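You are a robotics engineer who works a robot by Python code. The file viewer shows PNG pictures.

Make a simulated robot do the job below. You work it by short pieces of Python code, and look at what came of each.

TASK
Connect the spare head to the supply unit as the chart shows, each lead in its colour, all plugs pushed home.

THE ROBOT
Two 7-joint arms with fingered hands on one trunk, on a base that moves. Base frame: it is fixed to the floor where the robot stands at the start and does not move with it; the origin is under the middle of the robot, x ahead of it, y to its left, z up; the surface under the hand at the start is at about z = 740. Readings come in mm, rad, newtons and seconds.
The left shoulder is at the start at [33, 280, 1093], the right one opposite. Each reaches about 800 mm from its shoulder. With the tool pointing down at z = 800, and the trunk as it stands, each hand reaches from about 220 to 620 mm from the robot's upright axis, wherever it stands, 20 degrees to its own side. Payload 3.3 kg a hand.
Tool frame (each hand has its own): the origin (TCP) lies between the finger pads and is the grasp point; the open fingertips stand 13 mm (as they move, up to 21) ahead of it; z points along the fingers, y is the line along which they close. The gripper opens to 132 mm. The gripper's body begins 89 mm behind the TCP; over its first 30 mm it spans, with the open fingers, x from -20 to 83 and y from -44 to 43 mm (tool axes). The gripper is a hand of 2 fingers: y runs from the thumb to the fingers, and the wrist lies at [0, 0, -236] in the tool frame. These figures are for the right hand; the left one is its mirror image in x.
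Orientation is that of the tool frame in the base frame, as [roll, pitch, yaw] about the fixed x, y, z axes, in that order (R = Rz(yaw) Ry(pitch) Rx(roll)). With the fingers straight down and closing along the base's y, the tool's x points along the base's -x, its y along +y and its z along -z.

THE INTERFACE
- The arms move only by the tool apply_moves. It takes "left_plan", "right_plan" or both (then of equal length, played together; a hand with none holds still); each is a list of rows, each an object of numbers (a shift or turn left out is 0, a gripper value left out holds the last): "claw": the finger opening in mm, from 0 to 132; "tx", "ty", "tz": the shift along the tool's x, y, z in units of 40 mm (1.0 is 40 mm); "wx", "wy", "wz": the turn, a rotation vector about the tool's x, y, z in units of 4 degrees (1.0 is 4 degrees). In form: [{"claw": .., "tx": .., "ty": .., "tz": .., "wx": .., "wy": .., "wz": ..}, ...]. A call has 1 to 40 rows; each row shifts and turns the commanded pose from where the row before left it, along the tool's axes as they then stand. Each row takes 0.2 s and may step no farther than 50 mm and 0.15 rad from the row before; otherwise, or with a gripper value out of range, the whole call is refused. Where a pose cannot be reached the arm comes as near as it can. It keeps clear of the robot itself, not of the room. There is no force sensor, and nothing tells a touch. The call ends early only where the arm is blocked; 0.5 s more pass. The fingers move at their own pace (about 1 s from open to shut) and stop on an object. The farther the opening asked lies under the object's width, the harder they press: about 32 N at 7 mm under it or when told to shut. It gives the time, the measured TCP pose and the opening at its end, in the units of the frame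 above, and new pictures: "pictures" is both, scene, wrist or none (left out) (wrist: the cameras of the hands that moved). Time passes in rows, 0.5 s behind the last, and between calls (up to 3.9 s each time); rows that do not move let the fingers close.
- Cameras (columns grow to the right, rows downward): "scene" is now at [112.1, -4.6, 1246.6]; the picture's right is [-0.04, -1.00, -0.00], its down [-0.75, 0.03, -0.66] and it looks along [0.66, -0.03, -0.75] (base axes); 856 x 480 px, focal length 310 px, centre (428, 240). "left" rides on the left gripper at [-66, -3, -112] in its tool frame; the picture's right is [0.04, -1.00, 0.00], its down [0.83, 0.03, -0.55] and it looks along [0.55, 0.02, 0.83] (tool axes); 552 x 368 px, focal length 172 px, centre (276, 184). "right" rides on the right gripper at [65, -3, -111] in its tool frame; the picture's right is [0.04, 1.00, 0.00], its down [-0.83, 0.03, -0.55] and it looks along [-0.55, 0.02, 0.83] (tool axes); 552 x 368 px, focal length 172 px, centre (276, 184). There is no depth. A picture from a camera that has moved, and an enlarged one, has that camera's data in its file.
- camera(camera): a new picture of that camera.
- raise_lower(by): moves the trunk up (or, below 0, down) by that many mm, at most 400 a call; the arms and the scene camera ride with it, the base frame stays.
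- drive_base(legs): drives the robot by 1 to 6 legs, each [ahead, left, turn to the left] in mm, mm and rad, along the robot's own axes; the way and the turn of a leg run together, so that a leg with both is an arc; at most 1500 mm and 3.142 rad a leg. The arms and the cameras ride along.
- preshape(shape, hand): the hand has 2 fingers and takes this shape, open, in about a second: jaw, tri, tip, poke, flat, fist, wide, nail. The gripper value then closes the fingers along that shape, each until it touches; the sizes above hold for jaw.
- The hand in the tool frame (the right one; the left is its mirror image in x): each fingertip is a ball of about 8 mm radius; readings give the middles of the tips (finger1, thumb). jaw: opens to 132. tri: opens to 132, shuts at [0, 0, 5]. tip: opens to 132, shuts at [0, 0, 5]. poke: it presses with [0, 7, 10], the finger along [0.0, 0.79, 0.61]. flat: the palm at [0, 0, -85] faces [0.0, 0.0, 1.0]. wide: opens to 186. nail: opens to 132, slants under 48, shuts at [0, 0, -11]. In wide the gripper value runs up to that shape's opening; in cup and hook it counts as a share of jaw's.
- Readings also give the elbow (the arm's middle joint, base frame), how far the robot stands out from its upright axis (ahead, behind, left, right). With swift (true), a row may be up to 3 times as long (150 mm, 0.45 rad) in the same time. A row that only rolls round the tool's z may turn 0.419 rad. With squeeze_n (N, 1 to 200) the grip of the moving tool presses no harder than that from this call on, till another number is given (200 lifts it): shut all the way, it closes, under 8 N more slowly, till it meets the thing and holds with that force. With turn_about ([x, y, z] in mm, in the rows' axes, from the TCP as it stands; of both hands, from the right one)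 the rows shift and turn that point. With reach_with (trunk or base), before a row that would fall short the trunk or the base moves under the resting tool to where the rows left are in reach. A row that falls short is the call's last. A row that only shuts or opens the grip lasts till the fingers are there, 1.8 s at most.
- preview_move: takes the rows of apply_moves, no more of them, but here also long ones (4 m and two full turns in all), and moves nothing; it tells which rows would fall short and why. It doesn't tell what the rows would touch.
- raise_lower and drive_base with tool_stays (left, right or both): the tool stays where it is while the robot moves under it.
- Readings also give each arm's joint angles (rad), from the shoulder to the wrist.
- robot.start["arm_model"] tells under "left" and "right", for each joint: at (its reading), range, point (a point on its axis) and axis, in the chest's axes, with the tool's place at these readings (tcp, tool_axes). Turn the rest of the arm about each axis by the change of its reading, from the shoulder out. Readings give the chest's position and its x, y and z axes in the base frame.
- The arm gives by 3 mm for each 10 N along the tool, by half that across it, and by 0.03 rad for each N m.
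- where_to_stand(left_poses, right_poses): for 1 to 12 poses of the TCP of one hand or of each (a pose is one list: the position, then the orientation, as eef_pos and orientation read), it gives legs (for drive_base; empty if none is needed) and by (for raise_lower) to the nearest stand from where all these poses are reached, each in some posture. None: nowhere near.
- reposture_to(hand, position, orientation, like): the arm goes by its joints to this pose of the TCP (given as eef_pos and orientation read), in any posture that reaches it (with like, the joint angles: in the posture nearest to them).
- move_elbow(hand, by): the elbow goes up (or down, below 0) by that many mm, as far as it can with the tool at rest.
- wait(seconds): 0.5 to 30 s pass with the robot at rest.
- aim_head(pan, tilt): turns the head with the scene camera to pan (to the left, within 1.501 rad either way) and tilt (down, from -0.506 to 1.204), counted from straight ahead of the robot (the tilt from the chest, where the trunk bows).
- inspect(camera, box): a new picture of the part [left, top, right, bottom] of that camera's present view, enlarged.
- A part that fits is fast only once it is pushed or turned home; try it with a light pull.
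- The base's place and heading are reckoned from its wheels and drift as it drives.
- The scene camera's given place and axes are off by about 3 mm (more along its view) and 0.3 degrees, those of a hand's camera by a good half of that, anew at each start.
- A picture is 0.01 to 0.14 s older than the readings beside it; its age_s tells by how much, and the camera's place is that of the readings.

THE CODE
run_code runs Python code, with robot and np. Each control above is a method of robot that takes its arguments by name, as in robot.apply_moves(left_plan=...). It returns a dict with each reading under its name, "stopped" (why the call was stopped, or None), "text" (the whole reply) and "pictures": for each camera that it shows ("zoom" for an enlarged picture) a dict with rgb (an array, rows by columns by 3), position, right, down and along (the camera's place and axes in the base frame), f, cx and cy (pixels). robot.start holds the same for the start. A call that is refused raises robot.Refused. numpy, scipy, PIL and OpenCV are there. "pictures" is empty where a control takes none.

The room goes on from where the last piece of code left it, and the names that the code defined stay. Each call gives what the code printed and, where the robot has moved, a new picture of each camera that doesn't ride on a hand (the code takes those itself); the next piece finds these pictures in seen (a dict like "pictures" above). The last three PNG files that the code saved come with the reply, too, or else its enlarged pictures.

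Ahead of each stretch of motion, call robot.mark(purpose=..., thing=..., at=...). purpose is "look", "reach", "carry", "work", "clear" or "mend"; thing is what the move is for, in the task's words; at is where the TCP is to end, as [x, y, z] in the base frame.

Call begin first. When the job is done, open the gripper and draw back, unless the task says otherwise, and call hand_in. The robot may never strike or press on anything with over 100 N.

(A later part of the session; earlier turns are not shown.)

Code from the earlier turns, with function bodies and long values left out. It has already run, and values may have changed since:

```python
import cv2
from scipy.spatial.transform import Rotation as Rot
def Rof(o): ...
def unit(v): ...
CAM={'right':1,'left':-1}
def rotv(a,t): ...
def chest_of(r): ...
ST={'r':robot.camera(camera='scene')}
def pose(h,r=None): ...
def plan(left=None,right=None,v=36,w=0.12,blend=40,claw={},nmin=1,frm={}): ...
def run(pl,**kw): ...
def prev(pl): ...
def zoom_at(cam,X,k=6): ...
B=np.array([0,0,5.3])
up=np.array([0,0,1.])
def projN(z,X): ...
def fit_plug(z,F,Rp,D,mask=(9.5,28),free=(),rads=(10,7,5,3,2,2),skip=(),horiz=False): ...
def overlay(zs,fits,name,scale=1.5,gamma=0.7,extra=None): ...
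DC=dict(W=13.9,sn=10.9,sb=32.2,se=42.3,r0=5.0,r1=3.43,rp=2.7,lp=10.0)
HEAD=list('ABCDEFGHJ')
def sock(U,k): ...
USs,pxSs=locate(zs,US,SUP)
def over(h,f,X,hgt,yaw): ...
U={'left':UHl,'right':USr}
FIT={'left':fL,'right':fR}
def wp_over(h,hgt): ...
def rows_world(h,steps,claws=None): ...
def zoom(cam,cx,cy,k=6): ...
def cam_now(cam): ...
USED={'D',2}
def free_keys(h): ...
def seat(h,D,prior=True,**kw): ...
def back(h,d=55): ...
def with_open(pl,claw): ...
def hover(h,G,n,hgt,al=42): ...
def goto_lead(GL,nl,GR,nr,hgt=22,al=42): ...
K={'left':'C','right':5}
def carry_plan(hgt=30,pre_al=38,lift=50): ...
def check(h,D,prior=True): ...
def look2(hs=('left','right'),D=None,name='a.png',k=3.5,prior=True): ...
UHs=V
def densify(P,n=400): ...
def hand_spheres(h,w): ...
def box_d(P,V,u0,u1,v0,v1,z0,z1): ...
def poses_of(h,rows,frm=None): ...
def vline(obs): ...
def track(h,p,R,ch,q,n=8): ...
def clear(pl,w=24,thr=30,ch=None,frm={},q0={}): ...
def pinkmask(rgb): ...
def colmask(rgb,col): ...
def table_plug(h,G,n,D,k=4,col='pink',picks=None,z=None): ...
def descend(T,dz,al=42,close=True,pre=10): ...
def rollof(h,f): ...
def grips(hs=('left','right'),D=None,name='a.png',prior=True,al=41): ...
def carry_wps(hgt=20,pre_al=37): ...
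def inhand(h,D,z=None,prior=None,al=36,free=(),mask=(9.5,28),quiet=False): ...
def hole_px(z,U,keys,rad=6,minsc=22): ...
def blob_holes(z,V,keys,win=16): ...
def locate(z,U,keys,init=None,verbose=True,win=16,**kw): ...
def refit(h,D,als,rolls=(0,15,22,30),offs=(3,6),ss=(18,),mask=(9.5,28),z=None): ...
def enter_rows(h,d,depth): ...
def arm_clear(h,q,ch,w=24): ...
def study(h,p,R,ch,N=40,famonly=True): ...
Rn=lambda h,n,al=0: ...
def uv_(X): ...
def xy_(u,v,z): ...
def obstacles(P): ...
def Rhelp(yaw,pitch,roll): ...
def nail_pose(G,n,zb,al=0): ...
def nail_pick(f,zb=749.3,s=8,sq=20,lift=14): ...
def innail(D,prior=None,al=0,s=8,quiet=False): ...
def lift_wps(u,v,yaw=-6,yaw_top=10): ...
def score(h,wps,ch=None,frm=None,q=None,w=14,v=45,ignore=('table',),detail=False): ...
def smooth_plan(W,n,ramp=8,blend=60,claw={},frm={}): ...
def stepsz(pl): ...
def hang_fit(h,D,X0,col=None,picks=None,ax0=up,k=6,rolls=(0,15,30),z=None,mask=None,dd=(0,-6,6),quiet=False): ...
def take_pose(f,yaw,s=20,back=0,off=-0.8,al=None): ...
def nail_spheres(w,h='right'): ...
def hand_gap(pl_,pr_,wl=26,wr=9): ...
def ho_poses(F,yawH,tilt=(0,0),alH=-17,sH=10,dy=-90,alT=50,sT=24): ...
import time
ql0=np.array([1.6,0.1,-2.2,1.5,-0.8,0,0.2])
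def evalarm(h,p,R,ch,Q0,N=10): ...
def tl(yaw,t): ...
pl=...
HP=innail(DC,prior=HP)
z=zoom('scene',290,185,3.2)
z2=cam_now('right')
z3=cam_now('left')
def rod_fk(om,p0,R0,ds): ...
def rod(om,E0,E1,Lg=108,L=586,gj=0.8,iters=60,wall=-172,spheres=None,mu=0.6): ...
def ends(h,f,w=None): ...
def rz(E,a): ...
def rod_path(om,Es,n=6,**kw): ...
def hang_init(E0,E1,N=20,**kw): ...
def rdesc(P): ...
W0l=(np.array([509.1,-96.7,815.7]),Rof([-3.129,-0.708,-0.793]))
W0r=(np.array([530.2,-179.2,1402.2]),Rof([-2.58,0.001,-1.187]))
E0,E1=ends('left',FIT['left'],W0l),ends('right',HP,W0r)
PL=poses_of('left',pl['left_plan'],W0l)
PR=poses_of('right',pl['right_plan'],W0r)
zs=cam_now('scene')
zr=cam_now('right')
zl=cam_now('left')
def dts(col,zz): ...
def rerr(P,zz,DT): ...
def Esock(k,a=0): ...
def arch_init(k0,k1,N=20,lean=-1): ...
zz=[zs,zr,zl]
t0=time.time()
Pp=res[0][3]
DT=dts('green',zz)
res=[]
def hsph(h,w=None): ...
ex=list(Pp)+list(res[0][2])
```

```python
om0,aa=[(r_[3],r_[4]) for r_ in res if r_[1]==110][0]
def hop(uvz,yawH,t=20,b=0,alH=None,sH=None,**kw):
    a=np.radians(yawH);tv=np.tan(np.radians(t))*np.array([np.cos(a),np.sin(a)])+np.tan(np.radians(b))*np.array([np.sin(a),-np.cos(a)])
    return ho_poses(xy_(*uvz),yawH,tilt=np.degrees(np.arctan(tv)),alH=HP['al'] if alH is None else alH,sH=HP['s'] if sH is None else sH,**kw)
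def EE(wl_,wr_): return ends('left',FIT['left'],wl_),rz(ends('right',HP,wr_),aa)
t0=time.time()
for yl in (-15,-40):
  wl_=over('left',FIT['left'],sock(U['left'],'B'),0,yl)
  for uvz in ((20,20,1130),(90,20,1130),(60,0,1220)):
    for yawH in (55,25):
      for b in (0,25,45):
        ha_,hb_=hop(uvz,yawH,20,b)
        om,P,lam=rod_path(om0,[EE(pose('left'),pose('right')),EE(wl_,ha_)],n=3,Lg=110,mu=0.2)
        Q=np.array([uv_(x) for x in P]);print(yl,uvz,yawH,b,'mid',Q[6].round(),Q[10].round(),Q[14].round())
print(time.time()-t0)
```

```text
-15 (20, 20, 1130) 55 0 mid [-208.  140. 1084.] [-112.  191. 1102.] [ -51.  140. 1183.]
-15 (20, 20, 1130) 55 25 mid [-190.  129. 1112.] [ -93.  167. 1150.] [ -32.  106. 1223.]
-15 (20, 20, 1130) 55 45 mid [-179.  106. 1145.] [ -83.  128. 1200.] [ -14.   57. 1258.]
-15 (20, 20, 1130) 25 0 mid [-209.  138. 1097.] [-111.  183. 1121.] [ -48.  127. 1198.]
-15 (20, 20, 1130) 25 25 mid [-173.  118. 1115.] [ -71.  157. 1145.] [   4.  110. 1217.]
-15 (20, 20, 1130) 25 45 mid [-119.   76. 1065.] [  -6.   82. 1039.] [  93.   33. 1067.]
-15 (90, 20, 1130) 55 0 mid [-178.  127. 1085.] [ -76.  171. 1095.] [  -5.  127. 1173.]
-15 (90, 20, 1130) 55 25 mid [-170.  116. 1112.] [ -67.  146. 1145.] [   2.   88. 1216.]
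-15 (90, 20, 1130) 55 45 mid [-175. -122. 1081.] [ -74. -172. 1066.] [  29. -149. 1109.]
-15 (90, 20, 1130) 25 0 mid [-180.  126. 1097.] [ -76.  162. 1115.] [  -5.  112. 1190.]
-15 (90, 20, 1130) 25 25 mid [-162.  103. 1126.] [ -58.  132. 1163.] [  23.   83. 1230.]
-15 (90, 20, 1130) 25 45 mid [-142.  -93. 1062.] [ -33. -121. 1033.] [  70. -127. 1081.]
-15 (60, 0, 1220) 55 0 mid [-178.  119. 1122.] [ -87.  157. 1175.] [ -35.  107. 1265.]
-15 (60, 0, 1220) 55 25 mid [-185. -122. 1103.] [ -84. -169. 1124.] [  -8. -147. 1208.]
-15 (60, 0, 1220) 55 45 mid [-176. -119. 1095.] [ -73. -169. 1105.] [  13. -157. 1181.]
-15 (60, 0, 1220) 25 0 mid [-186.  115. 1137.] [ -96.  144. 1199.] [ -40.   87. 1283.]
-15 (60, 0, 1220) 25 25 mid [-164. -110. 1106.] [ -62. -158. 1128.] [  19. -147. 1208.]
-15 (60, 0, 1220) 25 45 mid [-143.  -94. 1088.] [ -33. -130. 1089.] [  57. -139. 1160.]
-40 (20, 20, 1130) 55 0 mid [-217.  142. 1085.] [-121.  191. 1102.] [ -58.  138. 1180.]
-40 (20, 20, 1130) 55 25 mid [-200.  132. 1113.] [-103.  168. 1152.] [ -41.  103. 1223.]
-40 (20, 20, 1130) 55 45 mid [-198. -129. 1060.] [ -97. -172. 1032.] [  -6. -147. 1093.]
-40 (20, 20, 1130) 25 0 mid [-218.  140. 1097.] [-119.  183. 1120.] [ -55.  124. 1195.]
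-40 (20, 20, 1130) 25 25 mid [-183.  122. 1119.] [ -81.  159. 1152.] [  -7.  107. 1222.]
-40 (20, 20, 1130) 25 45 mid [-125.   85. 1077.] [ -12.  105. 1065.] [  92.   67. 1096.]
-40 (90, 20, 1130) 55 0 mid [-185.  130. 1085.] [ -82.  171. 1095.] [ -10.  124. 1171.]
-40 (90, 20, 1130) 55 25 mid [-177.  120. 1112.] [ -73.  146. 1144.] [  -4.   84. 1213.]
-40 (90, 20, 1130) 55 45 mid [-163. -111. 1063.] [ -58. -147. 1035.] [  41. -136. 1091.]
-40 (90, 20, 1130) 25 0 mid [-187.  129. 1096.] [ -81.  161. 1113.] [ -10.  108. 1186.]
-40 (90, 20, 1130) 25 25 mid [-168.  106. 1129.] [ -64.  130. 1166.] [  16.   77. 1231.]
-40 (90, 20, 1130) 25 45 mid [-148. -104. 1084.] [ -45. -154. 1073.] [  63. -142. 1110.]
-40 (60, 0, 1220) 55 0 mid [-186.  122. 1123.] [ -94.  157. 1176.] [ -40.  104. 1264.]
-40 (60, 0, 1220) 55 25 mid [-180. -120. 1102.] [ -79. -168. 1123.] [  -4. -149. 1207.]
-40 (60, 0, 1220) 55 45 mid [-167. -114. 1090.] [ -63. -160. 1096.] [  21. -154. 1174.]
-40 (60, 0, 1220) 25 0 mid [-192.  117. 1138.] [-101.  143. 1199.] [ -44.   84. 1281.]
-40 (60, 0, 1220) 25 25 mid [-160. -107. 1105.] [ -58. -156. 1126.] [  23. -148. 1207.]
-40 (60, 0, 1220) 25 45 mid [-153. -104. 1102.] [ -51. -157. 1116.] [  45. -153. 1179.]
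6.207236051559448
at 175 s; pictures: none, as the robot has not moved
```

```python
t0=time.time();ch=chest_of(ST['r']);wl_=over('left',FIT['left'],sock(U['left'],'B'),0,-15)
qr=np.array(ST['r']['right_joint angles'])
for uvz in ((60,40,1220),(110,60,1200),(110,20,1200),(60,60,1280),(110,90,1240)):
  for yawH in (55,40):
    for t,b in ((25,20),(25,30),(40,25)):
        ha_,hb_=hop(uvz,yawH,t,b,alT=47)
        om,P,lam=rod_path(om0,[EE(pose('left'),pose('right')),EE(wl_,ha_)],n=3,Lg=110,mu=0.2);Q=np.array([uv_(x) for x in P])
        r_=evalarm('right',*ha_,ch,qr);l_=evalarm('left',*hb_,ch,ql0)
        print(uvz,yawH,t,b,'mid',Q[10].round(),'tq %.1f'%(1000*lam[3:]@ha_[1][:,1]),[(round(float(t[1]),2),round(t[2]),t[3]) if t[4] is not None else None for t in (r_,l_)])
om,P,lam=rod(hang_init(E0,E1,Lg=110)[0],E0,rz(E1,aa),Lg=110);print('hang tq',1000*lam[3:]@W0r[1][:,1]);print(time.time()-t0)
```

```text
(60, 40, 1220) 55 25 20 mid [-117.  155. 1210.] tq 6.7 [(0.87, 86, 'rwall'), (0.41, 179, 'wall')]
(60, 40, 1220) 55 25 30 mid [ -69. -150. 1114.] tq 18.3 [(0.87, 85, 'rwall'), None]
(60, 40, 1220) 55 40 25 mid [-130.  155. 1204.] tq 8.7 [(0.81, 101, 'rwall'), (0.39, 169, 'wall')]
(60, 40, 1220) 40 25 20 mid [-125.  136. 1236.] tq 3.5 [(0.84, 92, 'rwall'), (0.2, 162, 'wall')]
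(60, 40, 1220) 40 25 30 mid [ -58. -145. 1116.] tq 21.1 [(0.82, 99, 'rwall'), None]
(60, 40, 1220) 40 40 25 mid [ -71. -153. 1100.] tq 21.3 [(0.79, 107, 'rwall'), None]
(110, 60, 1200) 55 25 20 mid [ -79.  154. 1169.] tq 9.4 [(0.9, 41, 'rwall'), (0.34, 178, 'chart')]
(110, 60, 1200) 55 25 30 mid [ -85.  135. 1197.] tq 10.1 [(0.89, 41, 'rwall'), (0.04, 167, 'chart')]
(110, 60, 1200) 55 40 25 mid [ -73.  152. 1126.] tq 13.9 [(0.94, 52, 'rwall'), (0.41, 177, 'chart')]
(110, 60, 1200) 40 25 20 mid [ -83.  140. 1191.] tq 5.7 [(0.71, 48, 'rwall'), (0.21, 159, 'chart')]
(110, 60, 1200) 40 25 30 mid [ -33. -118. 1107.] tq 22.4 [(0.71, 50, 'rwall'), None]
(110, 60, 1200) 40 40 25 mid [ -76.  136. 1152.] tq 10.6 [(0.75, 59, 'rwall'), None]
(110, 20, 1200) 55 25 20 mid [ -69.  131. 1179.] tq 7.8 [(0.94, 68, 'rwall'), (0.15, 141, 'chart')]
(110, 20, 1200) 55 25 30 mid [ -54. -146. 1104.] tq 20.6 [(0.92, 70, 'rwall'), None]
(110, 20, 1200) 55 40 25 mid [ -63.  127. 1136.] tq 12.7 [(0.9, 78, 'rwall'), None]
(110, 20, 1200) 40 25 20 mid [ -75.  115. 1204.] tq 4.4 [(0.9, 72, 'rwall'), None]
(110, 20, 1200) 40 25 30 mid [ -45. -140. 1108.] tq 23.2 [(0.9, 74, 'rwall'), None]
(110, 20, 1200) 40 40 25 mid [ -56. -149. 1090.] tq 22.5 [(0.92, 72, 'rwall'), None]
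(60, 60, 1280) 55 25 20 mid [ -68. -126. 1174.] tq 20.4 [(0.86, 75, 'rwall'), (0.43, 199, 'wall')]
(60, 60, 1280) 55 25 30 mid [ -60. -127. 1163.] tq 19.2 [(0.85, 75, 'rwall'), (0.04, 183, 'wall')]
(60, 60, 1280) 55 40 25 mid [ -70. -134. 1150.] tq 19.8 [(0.86, 88, 'rwall'), (0.49, 189, 'wall')]
(60, 60, 1280) 40 25 20 mid [ -59. -122. 1173.] tq 22.8 [(0.68, 78, 'rwall'), (0.27, 182, 'wall')]
(60, 60, 1280) 40 25 30 mid [ -51. -121. 1163.] tq 22.1 [(0.68, 89, 'rwall'), None]
(60, 60, 1280) 40 40 25 mid [ -60. -132. 1149.] tq 21.8 [(0.78, 93, 'rwall'), None]
(110, 90, 1240) 55 25 20 mid [ -89.  154. 1191.] tq 12.9 [(0.69, 22, 'rwall'), (0.42, 211, 'chart')]
(110, 90, 1240) 55 25 30 mid [-100.  130. 1223.] tq 12.8 [(0.69, 25, 'rwall'), (0.16, 201, 'chart')]
(110, 90, 1240) 55 40 25 mid [ -38. -101. 1116.] tq 20.7 [(0.75, 35, 'rwall'), (0.51, 207, 'chart')]
(110, 90, 1240) 40 25 20 mid [ -96.  135. 1219.] tq 9.5 [(0.52, 32, 'rwall'), (0.32, 193, 'chart')]
(110, 90, 1240) 40 25 30 mid [ -24.  -91. 1137.] tq 22.9 [(0.51, 33, 'rwall'), (0.01, 184, 'chart')]
(110, 90, 1240) 40 40 25 mid [ -31. -101. 1119.] tq 22.4 [(0.58, 47, 'rwall'), (0.31, 176, 'wall')]
hang tq 21.115868362786344
4.122318506240845
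at 175 s; pictures: none, as the robot has not moved
```

```python
ha,hb=hop((60,50,1290),58,32,22,alT=47)
print([(round(float(t[1]),2),round(t[2]),t[3],t[4].round(1)) if t[4] is not None else None for t in (evalarm('right',*ha,ch,qr),evalarm('left',*hb,ch,ql0))])
for Lg,gj in ((100,0.8),(110,0.4),(110,1.5),(120,0.8)):
    om,P,lam=rod_path(om0,[EE(pose('left'),pose('right')),EE(wl_,ha)],n=3,Lg=Lg,gj=gj,mu=0.2);print(Lg,gj,rdesc(P))
wl=wp_over('left',7)
pl=plan(left=[wl],right=[ha],v=30,w=0.10);r=prev(pl);clear(pl,thr=60)
if 'short' not in r['text']:
    robot.mark(purpose='carry',thing='green lead: plug over head socket B, arch laid back',at=wl[0].tolist())
    pl={k:v+[{}]*3 for k,v in pl.items()};r=run(pl);HP=innail(DC,prior=HP);d=look2(('left',))['left']
```

```text
[(0.9, 79, 'rwall', array([ 1.5,  0.5, -1.4,  1.5, -0.4,  0.1,  0.2])), (0.43, 191, 'wall', array([ 2.1,  0. , -2.1,  0.8, -0.8,  0.9,  1. ]))]
100 0.8 (-249,2,1041) (-233,-24,1087) (-192,-65,1091) (-140,-89,1080) (-83,-95,1083) (-34,-89,1114) (-5,-82,1164) (7,-73,1221) (15,-58,1277) (31,-25,1321) (57,21,1315)
110 0.4 (-249,2,1041) (-237,-19,1092) (-206,-63,1114) (-163,-102,1122) (-113,-127,1137) (-65,-133,1170) (-32,-122,1216) (-11,-99,1266) (3,-66,1312) (22,-19,1340) (46,28,1324)
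110 1.5 (-249,2,1041) (-244,21,1095) (-228,61,1134) (-205,103,1169) (-177,128,1213) (-148,126,1264) (-121,103,1310) (-90,69,1346) (-48,35,1367) (5,15,1361) (46,28,1324)
120 0.8 (-249,2,1041) (-247,-15,1095) (-232,-57,1133) (-202,-100,1158) (-159,-130,1184) (-112,-139,1218) (-71,-128,1258) (-39,-101,1299) (-10,-63,1333) (18,-15,1348) (46,28,1324)
{'left_plan': 8, 'right_plan': 8} every row is in reach
left fingertips at the last pose, as now bent (base frame): [[743.0, 149.0, 1027.0], [748.0, 171.0, 1027.0]]
right fingertips at the last pose, as now bent (base frame): [[659.0, -134.0, 1303.0], [678.0, -148.0, 1295.0]]
left margin 0.61 {'head': (26.2, 7, 0), 'plugD': (40.9, 6, 10)} end q [1.5, 0.77, -1.96, 1.42, -0.49, -0.27, 0.43] elb [ 418.  340. 1351.]
right margin 0.84 {} end q [1.55, 0.5, -1.54, 1.53, -0.28, 0.07, 0.3] elb [ 371. -520. 1372.]
left [743.7, 161.1, 1029.9] [3.085, -0.695, -0.223] w 10.3 q [1.51, 0.78, -1.96, 1.44, -0.49, -0.28, 0.43] elb [410.7, 343.3, 1353.6]
right [675.9, -130.6, 1297.3] [2.264, 1.139, -3.059] w 8.5 q [1.55, 0.5, -1.52, 1.55, -0.3, 0.06, 0.3] elb [367.0, -521.3, 1375.0]
t 177.0 base [119.4, -99.6, -0.103] chest [129.4, -97.8, 1378.3] stopped None
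["left joints allow a turn about the tool's z of: [3.665, -5.411]", "right joints allow a turn about the tool's z of: [3.491, -3.84]"]
helper F_t [  9.45   0.09 -13.66] alpha -17.9 side 0.1 s 9.8 off 0.4 roll 3 inl 0.55 [[0.0, 12.3, -11.9], [0.2, -12.8, -11.9]]
left tip_t [-20.24  -0.12  25.92] alpha 49.0 side -2.4 s 19.1 off -1.7 roll -2 inl 0.72 rms 0.35 
holes ['A', 'C', 'E', 'F', 'G', 'H', 'B'] o [749.42 199.78 989.12] th -6.13 rms 0.061
left tip minus hole [-0.69  0.03  7.93] tilt deg [ 1.14 -0.23]
at 179 s; pictures: scene, a.png
```

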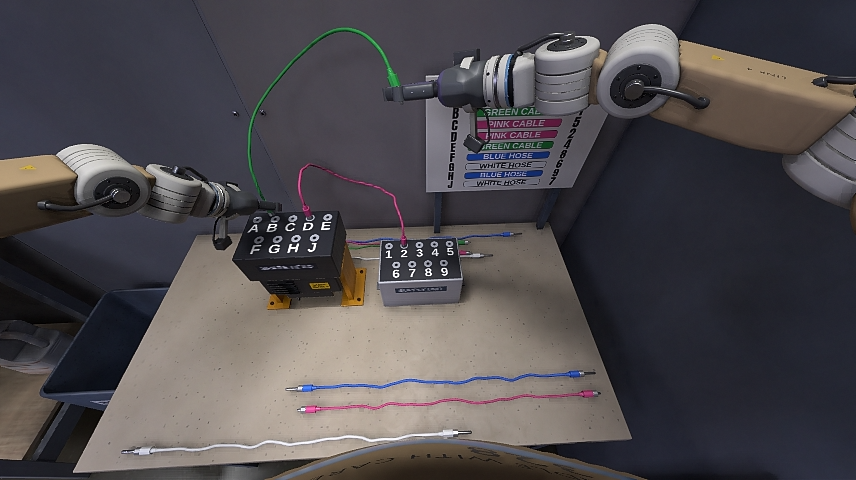

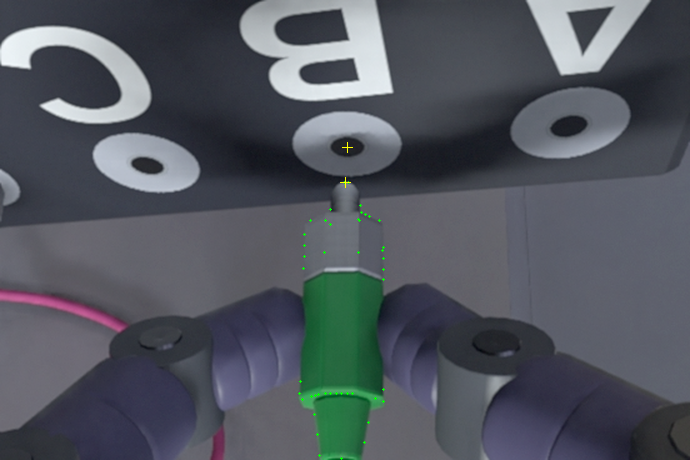

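```python
robot.mark(purpose='work',thing='push green plug into head socket B',at=(pose('left')[0]-up*18).tolist())
r=run({'left_plan':enter_rows('left',d,7)})
d=seat('left',DC);print(np.degrees(FIT['left']['ax'][:2]))
overlay([zoom_at('left',FIT['left']['F'],4)],[None],'a.png',extra=[[FIT['left']['F'],sock(U['left'],'B')]])
```

```text
left [744.0, 161.2, 1018.6] [3.086, -0.699, -0.222] w 10.5 q [1.47, 0.77, -1.96, 1.4, -0.46, -0.28, 0.42] elb [412.4, 337.8, 1346.2]
right [675.5, -130.7, 1297.3] [2.264, 1.14, -3.059] w 8.5 q [1.55, 0.5, -1.53, 1.55, -0.3, 0.06, 0.3] elb [367.0, -521.3, 1375.0]
t 179.8 base [119.4, -99.6, -0.103] chest [126.6, -98.8, 1377.4] stopped None
["left joints allow a turn about the tool's z of: [3.665, -5.411]"]
left tip_t [-20.98  -0.45  24.46] alpha 46.6 side -3.0 s 18.6 off -2.1 roll -2 inl 0.70 rms 0.39 
holes ['A', 'C', 'E', 'F', 'G', 'H'] o [748.92 200.3  990.39] th -6.10 rms 0.026
left nut face minus hole [-0.62  0.12  5.67]
[ 3.07 -1.35]
at 180 s; pictures: scene, a.png
```

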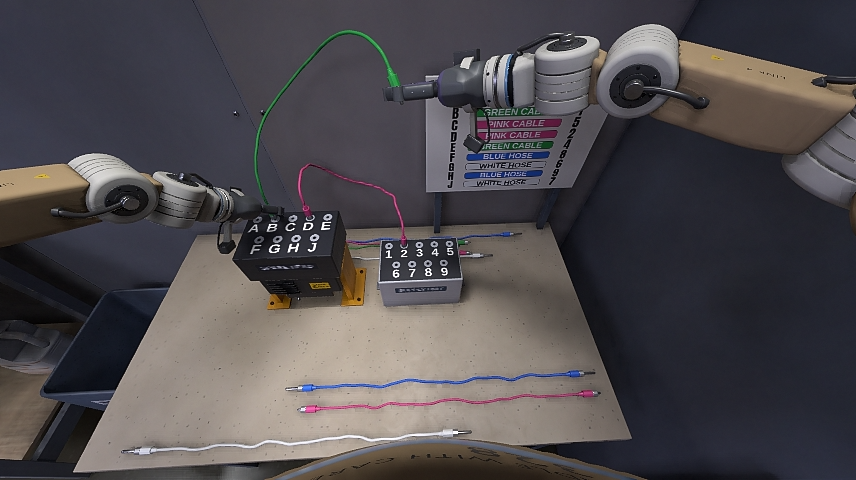

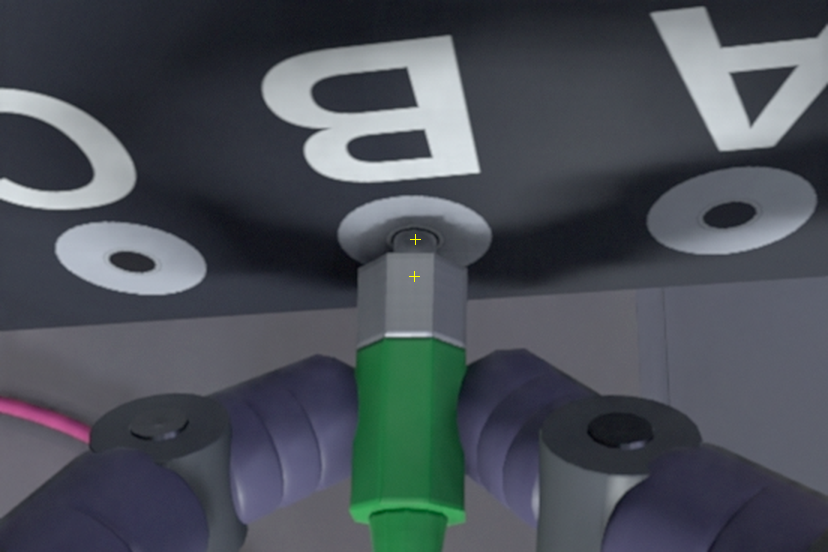

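```python
r=run({'left_plan':rows_world('left',[(-0.9,0.4,-2),(-0.5,0.2,-3),(0,0,-3)])+[{}]})
d=seat('left',DC);print(np.degrees(FIT['left']['ax'][:2]))
overlay([zoom_at('left',FIT['left']['F'],4)],[None],'a.png',extra=[[FIT['left']['F'],sock(U['left'],'B')]])
```

```text
left [743.4, 162.4, 1012.4] [3.086, -0.703, -0.22] w 10.6 q [1.46, 0.77, -1.96, 1.4, -0.44, -0.28, 0.41] elb [416.2, 336.6, 1343.5]
right [675.9, -130.8, 1297.0] [2.264, 1.139, -3.059] w 8.5 q [1.55, 0.5, -1.53, 1.54, -0.3, 0.06, 0.3] elb [370.0, -523.7, 1375.5]
t 181.0 base [119.4, -99.6, -0.103] chest [126.5, -98.9, 1377.4] stopped None
["left joints allow a turn about the tool's z of: [3.665, -5.411]"]
left tip_t [-23.01  -0.5   22.7 ] alpha 41.5 side -2.7 s 19.1 off -2.2 roll -2 inl 0.72 rms 0.36 
holes ['A', 'C', 'E', 'F', 'G', 'H'] o [748.64 201.38 989.2 ] th -6.01 rms 0.064
left nut face minus hole [-2.65  0.76  0.61]
[ 7.82 -2.38]
at 181 s; pictures: scene, a.png
```

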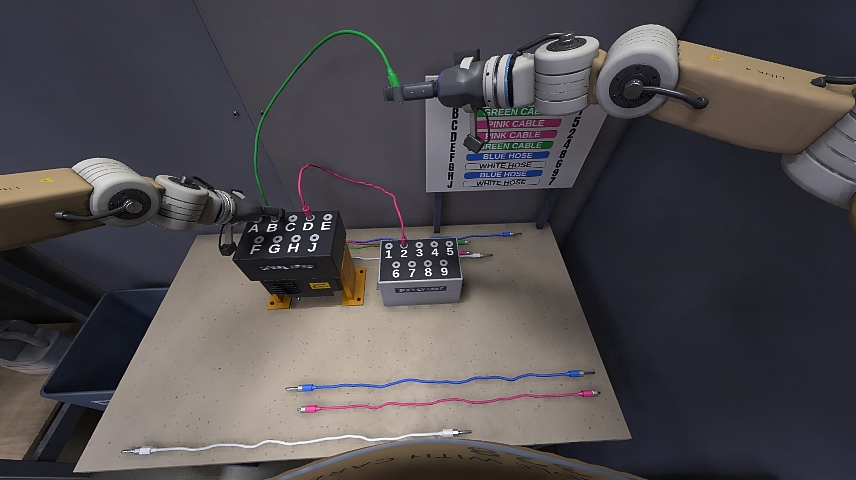

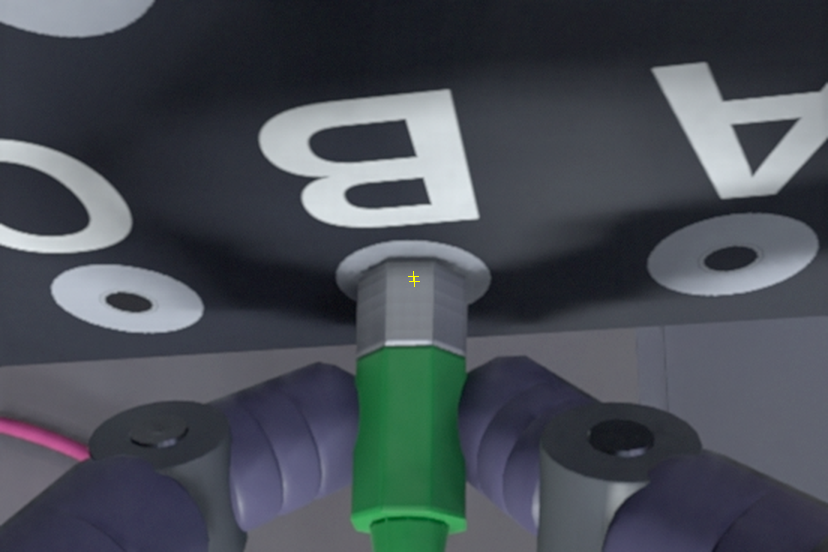

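```python
def ray_h(z,F,X):
    o=z['position'];a=F-o;t=((X-o)[:2]@a[:2])/(a[:2]@a[:2]);Q=o+t*a;return Q[2]-X[2]
def seat2(h,D,**kw):
    d=seat(h,D,**kw);f=FIT[h];g=ray_h(f['z'],f['F'],sock(U[h],K[h]));print('  gap along the sight line %.2f'%g,'tilt',np.degrees(f['ax'][:2]),'tcp',pose(h)[0]);return g,d
print(ray_h(FIT['left']['z'],FIT['left']['F'],sock(U['left'],'B')))
za=zoom_at('left',FIT['left']['F'],4)
r=run({'left_plan':rows_world('left',[(0,0,3.5),(0,0,4)])+[{}]})
g,d=seat2('left',DC)
overlay([za,zoom_at('left',FIT['left']['F'],4),zoom_at('right',sock(U['left'],'B')+up*15,6)],[None]*3,'a.png',scale=1.1)
```

```text
-0.8380012118689137
left [741.8, 161.6, 1012.5] [3.085, -0.693, -0.223] w 10.0 q [1.46, 0.77, -1.96, 1.41, -0.45, -0.29, 0.41] elb [414.8, 338.4, 1341.0]
right [675.4, -131.6, 1297.4] [2.265, 1.139, -3.056] w 8.5 q [1.55, 0.5, -1.53, 1.55, -0.3, 0.06, 0.3] elb [368.7, -523.5, 1375.1]
t 181.6 base [119.4, -99.6, -0.103] chest [128.9, -97.9, 1378.1] stopped None
["left joints allow a turn about the tool's z of: [3.665, -5.411]"]
left tip_t [-20.09  -0.54  26.47] alpha 48.2 side -2.5 s 19.5 off -0.9 roll -3 inl 0.62 rms 0.39 
holes ['A', 'C', 'E', 'F', 'G', 'H'] o [747.97 200.37 989.35] th -6.10 rms 0.095
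left nut face minus hole [-0.35  0.14 -0.35]
  gap along the sight line -0.55 tilt [ 1.94 -0.56] tcp [ 741.8  161.6 1012.5]
at 182 s; pictures: scene, a.png
```

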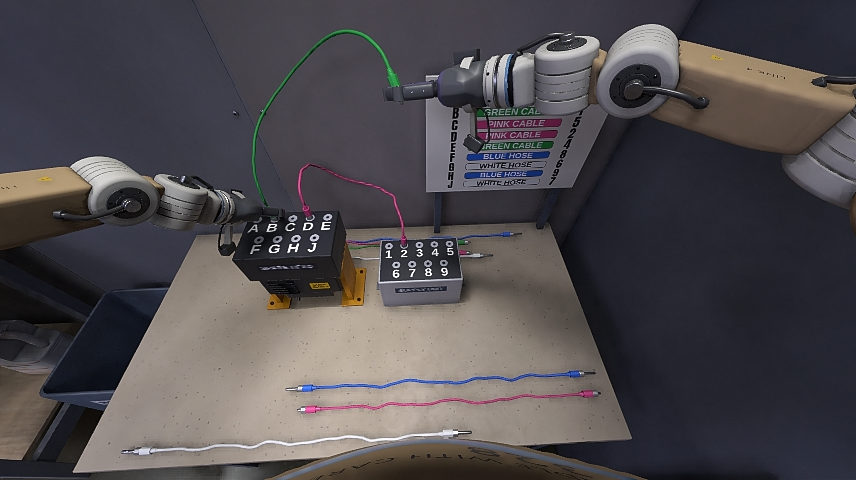

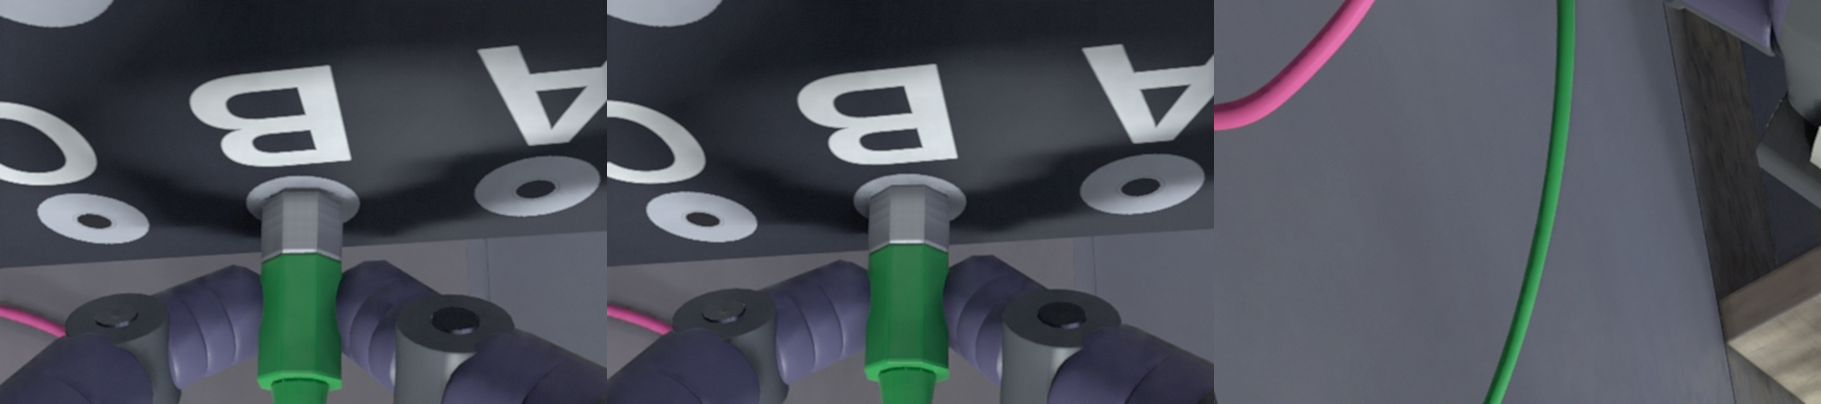

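```python
USED.add('B');HP=innail(DC,prior=HP)
zs,zr,zl=cam_now('scene'),cam_now('right'),cam_now('left');zz=[zs,zr,zl];DT=dts('green',zz);res=[]
for Lg in (105,112,120):
  for gj in (0.4,0.8,1.3):
    for st in ('f','b'):
        o=om0 if st=='f' else rod_path(om0,[EE(wl_,hop((20,90,1130),55,20,0)[0]),EE(wl_,hop((60,20,1290),58,32,40)[0])],n=3,Lg=110,gj=0.5,mu=0.2)[0]
        om,P,lam=rod(o,*EE(pose('left'),pose('right')),Lg=Lg,gj=gj,mu=0.2,iters=300);res.append((rerr(P,zz,DT),Lg,gj,st,P,om))
res.sort(key=lambda r:r[0])
for r_ in res[:5]:print(round(r_[0],1),r_[1:4],rdesc(r_[4]))
overlay([zs,zr],[None,None],'a.png',extra=[res[0][4]]*2,scale=1.3);overlay([zl],[None],'b.png',extra=[res[0][4]],scale=1.3)
```

```text
helper F_t [  9.52   0.1  -13.78] alpha -17.6 side 0.2 s 9.9 off 0.2 roll 3 inl 0.60 [[0.0, 12.3, -11.9], [0.2, -12.8, -11.9]]
23.2 (120, 1.3, 'f') (-249,2,1031) (-248,-17,1085) (-237,-60,1123) (-208,-103,1150) (-165,-131,1178) (-118,-136,1212) (-78,-122,1253) (-46,-96,1294) (-17,-60,1329) (15,-15,1347) (46,27,1325)
23.2 (120, 1.3, 'b') (-249,2,1031) (-248,-17,1085) (-237,-60,1123) (-208,-103,1150) (-165,-131,1178) (-118,-136,1212) (-78,-122,1253) (-46,-96,1294) (-17,-60,1329) (15,-15,1347) (46,27,1325)
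24.9 (120, 0.8, 'f') (-249,2,1031) (-245,-17,1085) (-229,-59,1122) (-198,-101,1148) (-156,-130,1176) (-110,-138,1211) (-71,-127,1253) (-40,-100,1295) (-12,-63,1331) (17,-16,1348) (46,27,1325)
24.9 (120, 0.8, 'b') (-249,2,1031) (-245,-17,1085) (-229,-59,1122) (-198,-101,1148) (-156,-130,1176) (-110,-138,1211) (-71,-127,1253) (-40,-100,1295) (-12,-63,1331) (17,-16,1348) (46,27,1325)
26.4 (120, 0.4, 'f') (-249,2,1031) (-242,-17,1085) (-221,-58,1120) (-187,-99,1145) (-144,-129,1171) (-100,-139,1208) (-62,-129,1251) (-32,-104,1295) (-7,-66,1331) (19,-18,1348) (46,27,1325)
at 182 s; pictures: a.png, b.png
```

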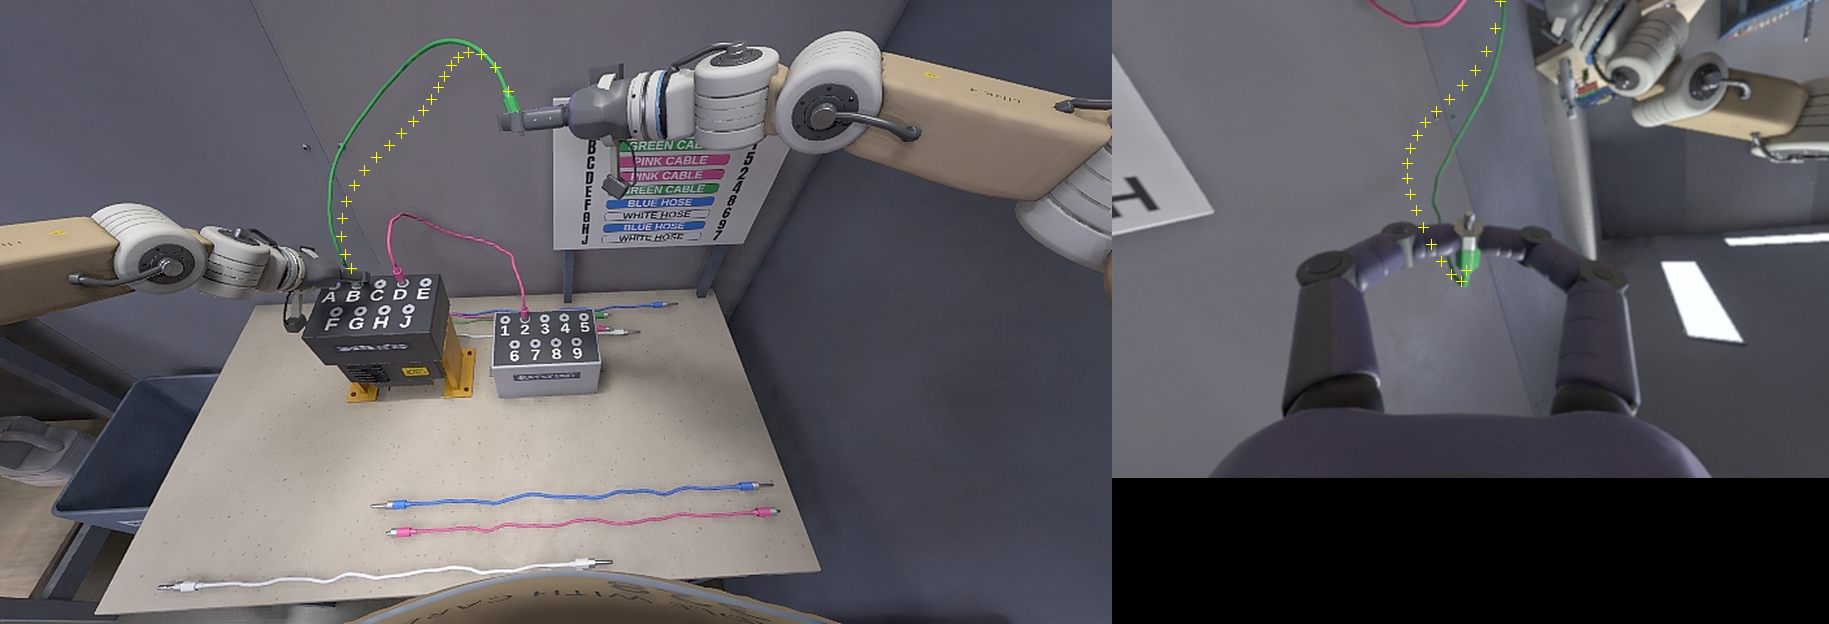

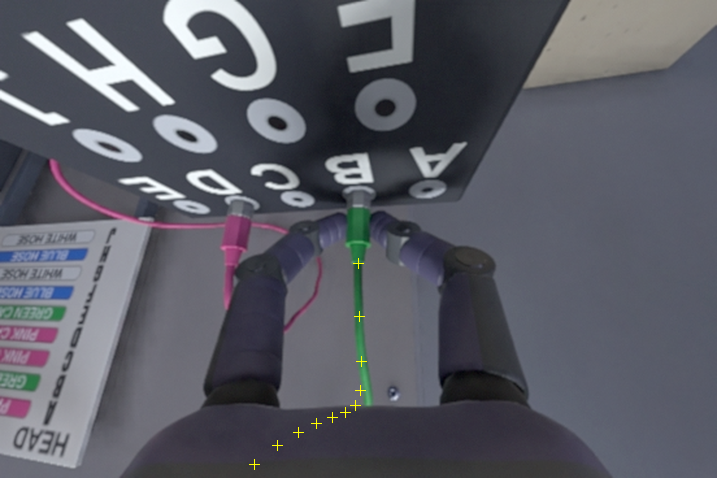

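```python
def taker(F,ax,hd,s=23,bk=0,off=-0.5,al=47):
    ax=unit(ax);hd=unit(hd-ax*(hd@ax));a=np.radians(al);z=-np.sin(a)*ax+np.cos(a)*hd;x=CAM['left']*(-np.cos(a)*ax-np.sin(a)*hd);R=np.column_stack([x,np.cross(z,x),z])
    return F+ax*s-hd*(bk+off)-R@B,R
def hp_world():
    p,R=pose('right');hd=R[:,1]*np.sign(R[:,1]@[1,-0.5,0]);return p+R@HP['Ft'],R@HP['axt'],hd
F_,ax_,hd_=hp_world();wt=taker(F_,ax_,hd_);wpre=taker(F_,ax_,hd_,bk=22,s=31);wpre2=taker(F_,ax_,hd_,bk=70,s=40)
print(wt[0],wpre[0],hand_gap(wt,pose('right'),26))
b_=back('left',60)
pl=with_open(plan(left=[b_,wpre2,wpre],v=38,w=0.12,blend=60),{'left':26});r=prev(pl);clear(pl,thr=60)
print([round(hand_gap(w,pose('right'))[0]) for w in poses_of('left',pl['left_plan'])])
r2=prev(plan(left=[b_,wpre2,wpre,wt],v=38,w=0.12,blend=60))
```

```text
[ 676.89 -133.82 1314.53] [ 664.88 -118.85 1327.94] (np.float64(10.02046983334166), (np.int64(8), np.int64(0)))
{'left_plan': 16} every row is in reach
left fingertips at the last pose, as now bent (base frame): [[659.0, -132.0, 1331.0], [668.0, -113.0, 1319.0]]
left margin 0.32 {'head': (9.4, 0, 0), 'plugB': (2.7, 0, 8), 'plugD': (36.5, 0, 10)} end q [2.06, 0.07, -1.83, 0.75, -1.1, 0.81, 0.77] elb [ 435.  147. 1509.]
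[296, 298, 300, 288, 261, 226, 193, 161, 130, 104, 80, 54, 31, 11, 4, 7]
{'left_plan': 16} every row is in reach
left fingertips at the last pose, as now bent (base frame): [[671.0, -146.0, 1318.0], [680.0, -127.0, 1306.0]]
at 182 s; pictures: scene
```

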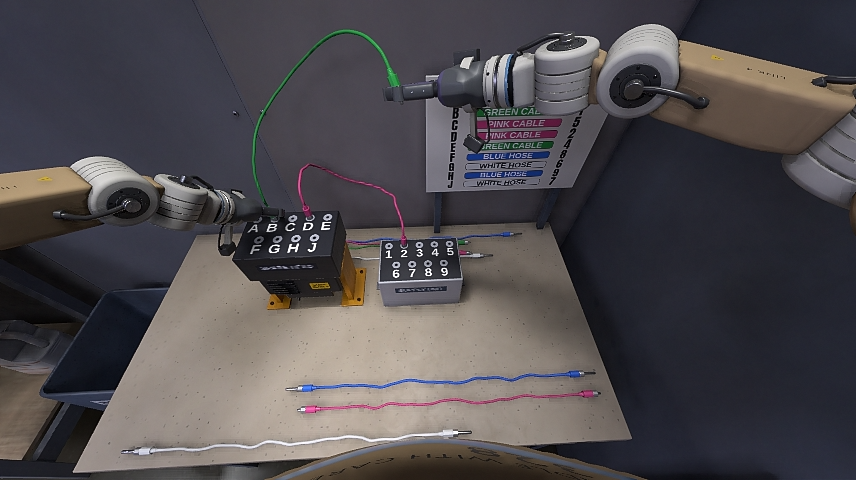

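```python
wpre=taker(F_,ax_,hd_,bk=20,s=37);wpre2=taker(F_,ax_,hd_,bk=75,s=68)
pl=with_open(plan(left=[b_,wpre2,wpre],v=38,w=0.12,blend=60),{'left':26});r=prev(pl)
print([round(hand_gap(w,pose('right'))[0]) for w in poses_of('left',pl['left_plan'])])
if 'short' not in r['text']:
    robot.mark(purpose='reach',thing='other plug of the green lead, held by the right hand',at=wt[0].tolist())
    r=run(pl);HP=innail(DC,prior=HP);F_,ax_,hd_=hp_world()
    z=zoom_at('left',F_+ax_*20,4.5);p,R=pose('right')
    fs=[fit_plug(z,F_+dd,R@HP['Rt'],DC,mask=(2,17)) for dd in (0,hd_*2,-hd_*2,ax_*2,-ax_*2)]
    for f in fs:print(f['F']-F_,np.degrees(f['ax']-ax_),'%.2f'%f['inl'])
    f=max(fs,key=lambda f:f['inl']-0.3*f['rms']);overlay([z,HP['z']],[f,HP],'a.png',scale=1.4)
```

```text
{'left_plan': 17} every row is in reach
left fingertips at the last pose, as now bent (base frame): [[664.0, -131.0, 1335.0], [672.0, -112.0, 1323.0]]
[296, 298, 300, 290, 266, 233, 202, 171, 144, 119, 99, 75, 56, 40, 28, 15, 13]
left [667.4, -118.3, 1333.1] [2.556, -0.306, -0.25] w 25.8 q [2.08, 0.07, -1.83, 0.73, -1.12, 0.83, 0.74] elb [429.5, 143.3, 1512.2]
right [674.0, -133.1, 1296.5] [2.261, 1.139, -3.058] w 8.5 q [1.55, 0.5, -1.52, 1.55, -0.3, 0.06, 0.3] elb [368.7, -523.5, 1375.1]
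t 186.8 base [119.4, -99.6, -0.103] chest [129.4, -99.4, 1377.3] stopped None
["left joints allow a turn about the tool's z of: [4.712, -2.443]"]
helper F_t [  9.47   0.1  -13.56] alpha -17.8 side 0.1 s 9.8 off 0.5 roll 2 inl 0.63 [[-0.5, 12.0, -11.2], [0.2, -12.8, -11.9]]
[-0.17  1.01 -0.53] [ 3.53 -3.47 -1.55] 0.51
[ 2.89 -1.69 -2.55] [ 1.71 -2.19 -0.51] 0.50
[-1.67  2.19  0.25] [ 5.11 -4.72 -2.53] 0.50
[ 2.3  -1.27 -2.25] [ 4.2 -4.2 -1.9] 0.53
[-3.94  3.89  2.04] [ 6.48 -5.09 -3.66] 0.46
at 187 s; pictures: scene, a.png
```

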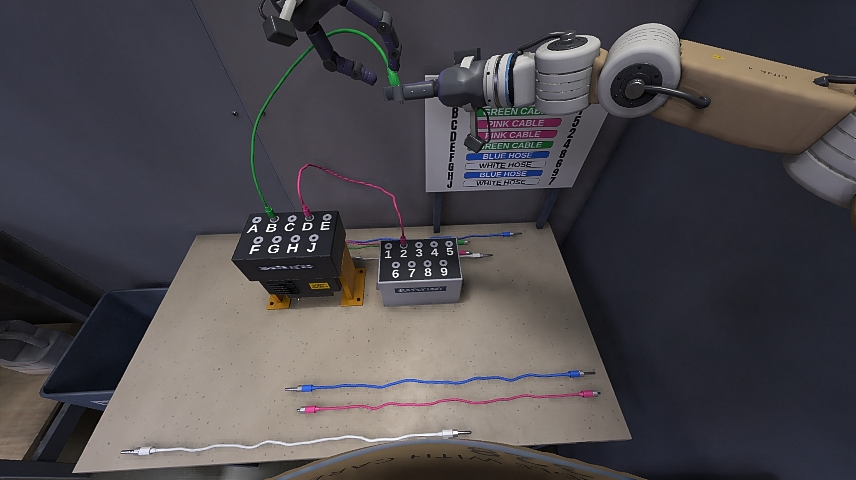

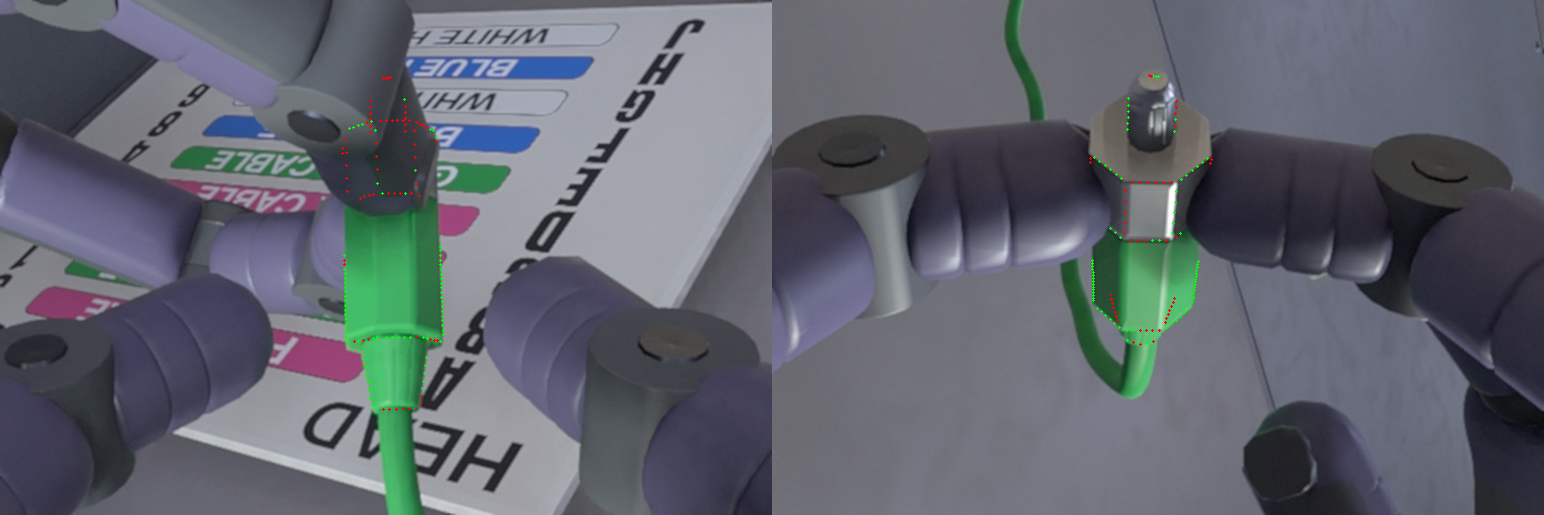

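```python
G0=F_+ax_*28;G1=f['F']+f['ax']*28;vd=unit(G0-z['position']);dG=(G1-G0)-vd*((G1-G0)@vd);print(dG,pose('left')[1].T@dG)
wt=taker(F_+dG,ax_,hd_,s=23)
pl=plan(left=[wt],v=9,w=0.05);r=run(pl)
zr=zoom('right',276,205,4);zl=zoom('left',276,166,4.5);p,R=pose('left');tips=[p+R@np.array(t) for t in ST['r']['left_fingertips']]
HP=innail(DC,prior=HP);F_,ax_,hd_=hp_world();print('ball minus plug axis',(p+R@B-F_)@ax_,(p+R@B-F_)@hd_,(p+R@B-F_)@np.cross(ax_,hd_))
overlay([zl,zr],[None,None],'a.png',scale=1.4,extra=[tips+[F_+ax_*23]]*2)
```

```text
[1.04 0.67 0.23] [ 0.87 -0.78 -0.47]
left [677.3, -135.6, 1312.4] [2.558, -0.303, -0.25] w 25.8 q [2.03, -0.01, -1.89, 0.63, -1.06, 0.87, 0.75] elb [430.7, 120.7, 1500.8]
right [674.0, -133.5, 1296.5] [2.261, 1.14, -3.061] w 8.5 q [1.56, 0.5, -1.52, 1.55, -0.3, 0.06, 0.3] elb [368.7, -523.5, 1375.1]
t 188.1 base [119.4, -99.6, -0.103] chest [129.5, -100.4, 1377.7] stopped None
["left joints allow a turn about the tool's z of: [4.712, -2.443]"]
helper F_t [  9.01   0.11 -12.9 ] alpha -17.8 side 0.2 s 9.2 off 0.9 roll 1 inl 0.69 [[-0.5, 12.0, -11.2], [0.2, -12.8, -11.9]]
ball minus plug axis 22.334081236364586 2.282894525798731 0.7129679194790645
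at 188 s; pictures: scene, a.png
```

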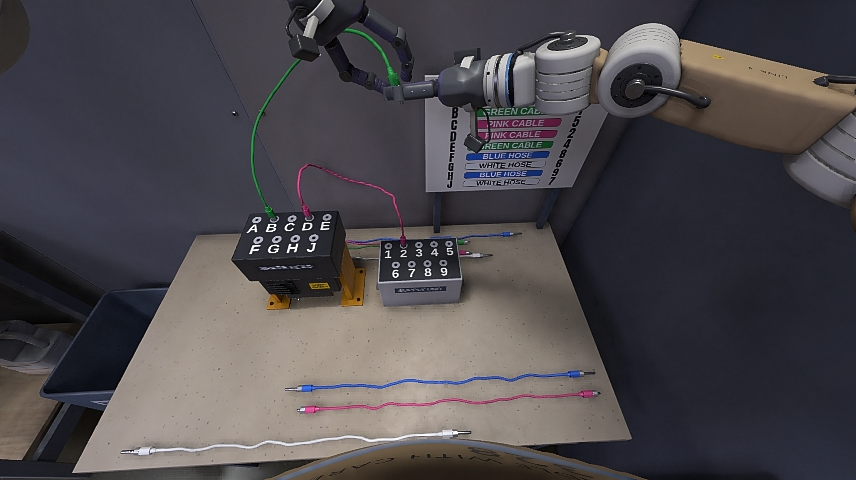

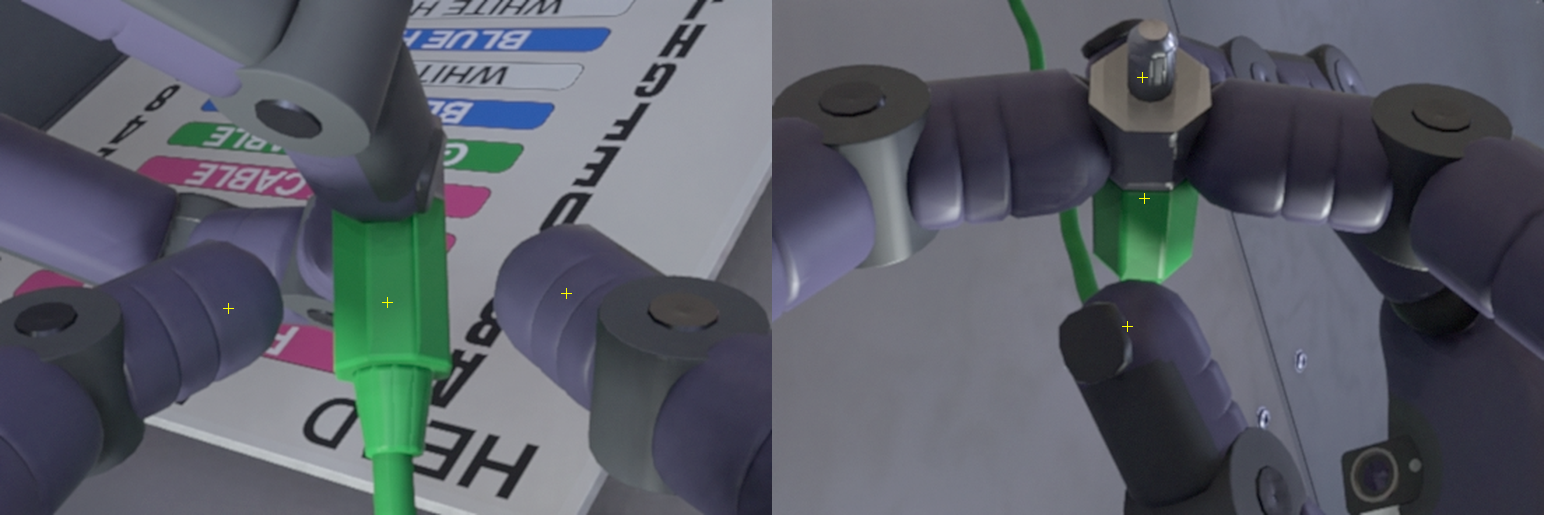

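```python
r=run({'left_plan':[{'claw':0},{},{}]})
p,R=pose('left');pr,Rr=pose('right')
z=zoom('left',276,166,5);fs=[fit_plug(z,F_+dG+dd,Rr@HP['Rt'],DC,mask=(0,31),skip=('tip',)) for dd in (0,hd_*2,-hd_*2)]
for f in fs:print(R.T@(f['F']-p),R.T@f['ax'],'%.2f'%f['inl'])
HP=innail(DC,prior=HP);print(ST['r']['left_fingertips'])
overlay([z,zoom('right',276,205,4)],[None,None],'a.png',scale=1.4)
```

```text
left [677.5, -135.3, 1312.3] [2.558, -0.306, -0.251] w 10.4 q [2.03, -0.01, -1.89, 0.63, -1.06, 0.87, 0.75] elb [430.7, 120.7, 1500.8]
right [674.1, -133.4, 1296.9] [2.259, 1.138, -3.063] w 8.5 q [1.56, 0.51, -1.52, 1.55, -0.3, 0.06, 0.3] elb [366.9, -524.7, 1378.4]
t 190.2 base [119.4, -99.6, -0.103] chest [129.4, -100.3, 1377.7] stopped None
["left joints allow a turn about the tool's z of: [4.712, -2.443]"]
[-15.93   1.4   21.67] [ 0.73 -0.02 -0.69] 0.24
[-14.71   0.44  24.09] [ 0.75 -0.   -0.66] 0.20
[-19.93   0.86  15.46] [ 0.71 -0.04 -0.7 ] 0.23
helper F_t [  8.84   0.11 -12.63] alpha -15.7 side -0.3 s 8.9 off 0.8 roll 2 inl 0.52 [[0.1, 12.0, -12.2], [0.2, -12.4, -12.6]]
[[0.5, 13.5, 4.0], [-0.7, -10.9, 4.3]]
at 190 s; pictures: scene, a.png
```

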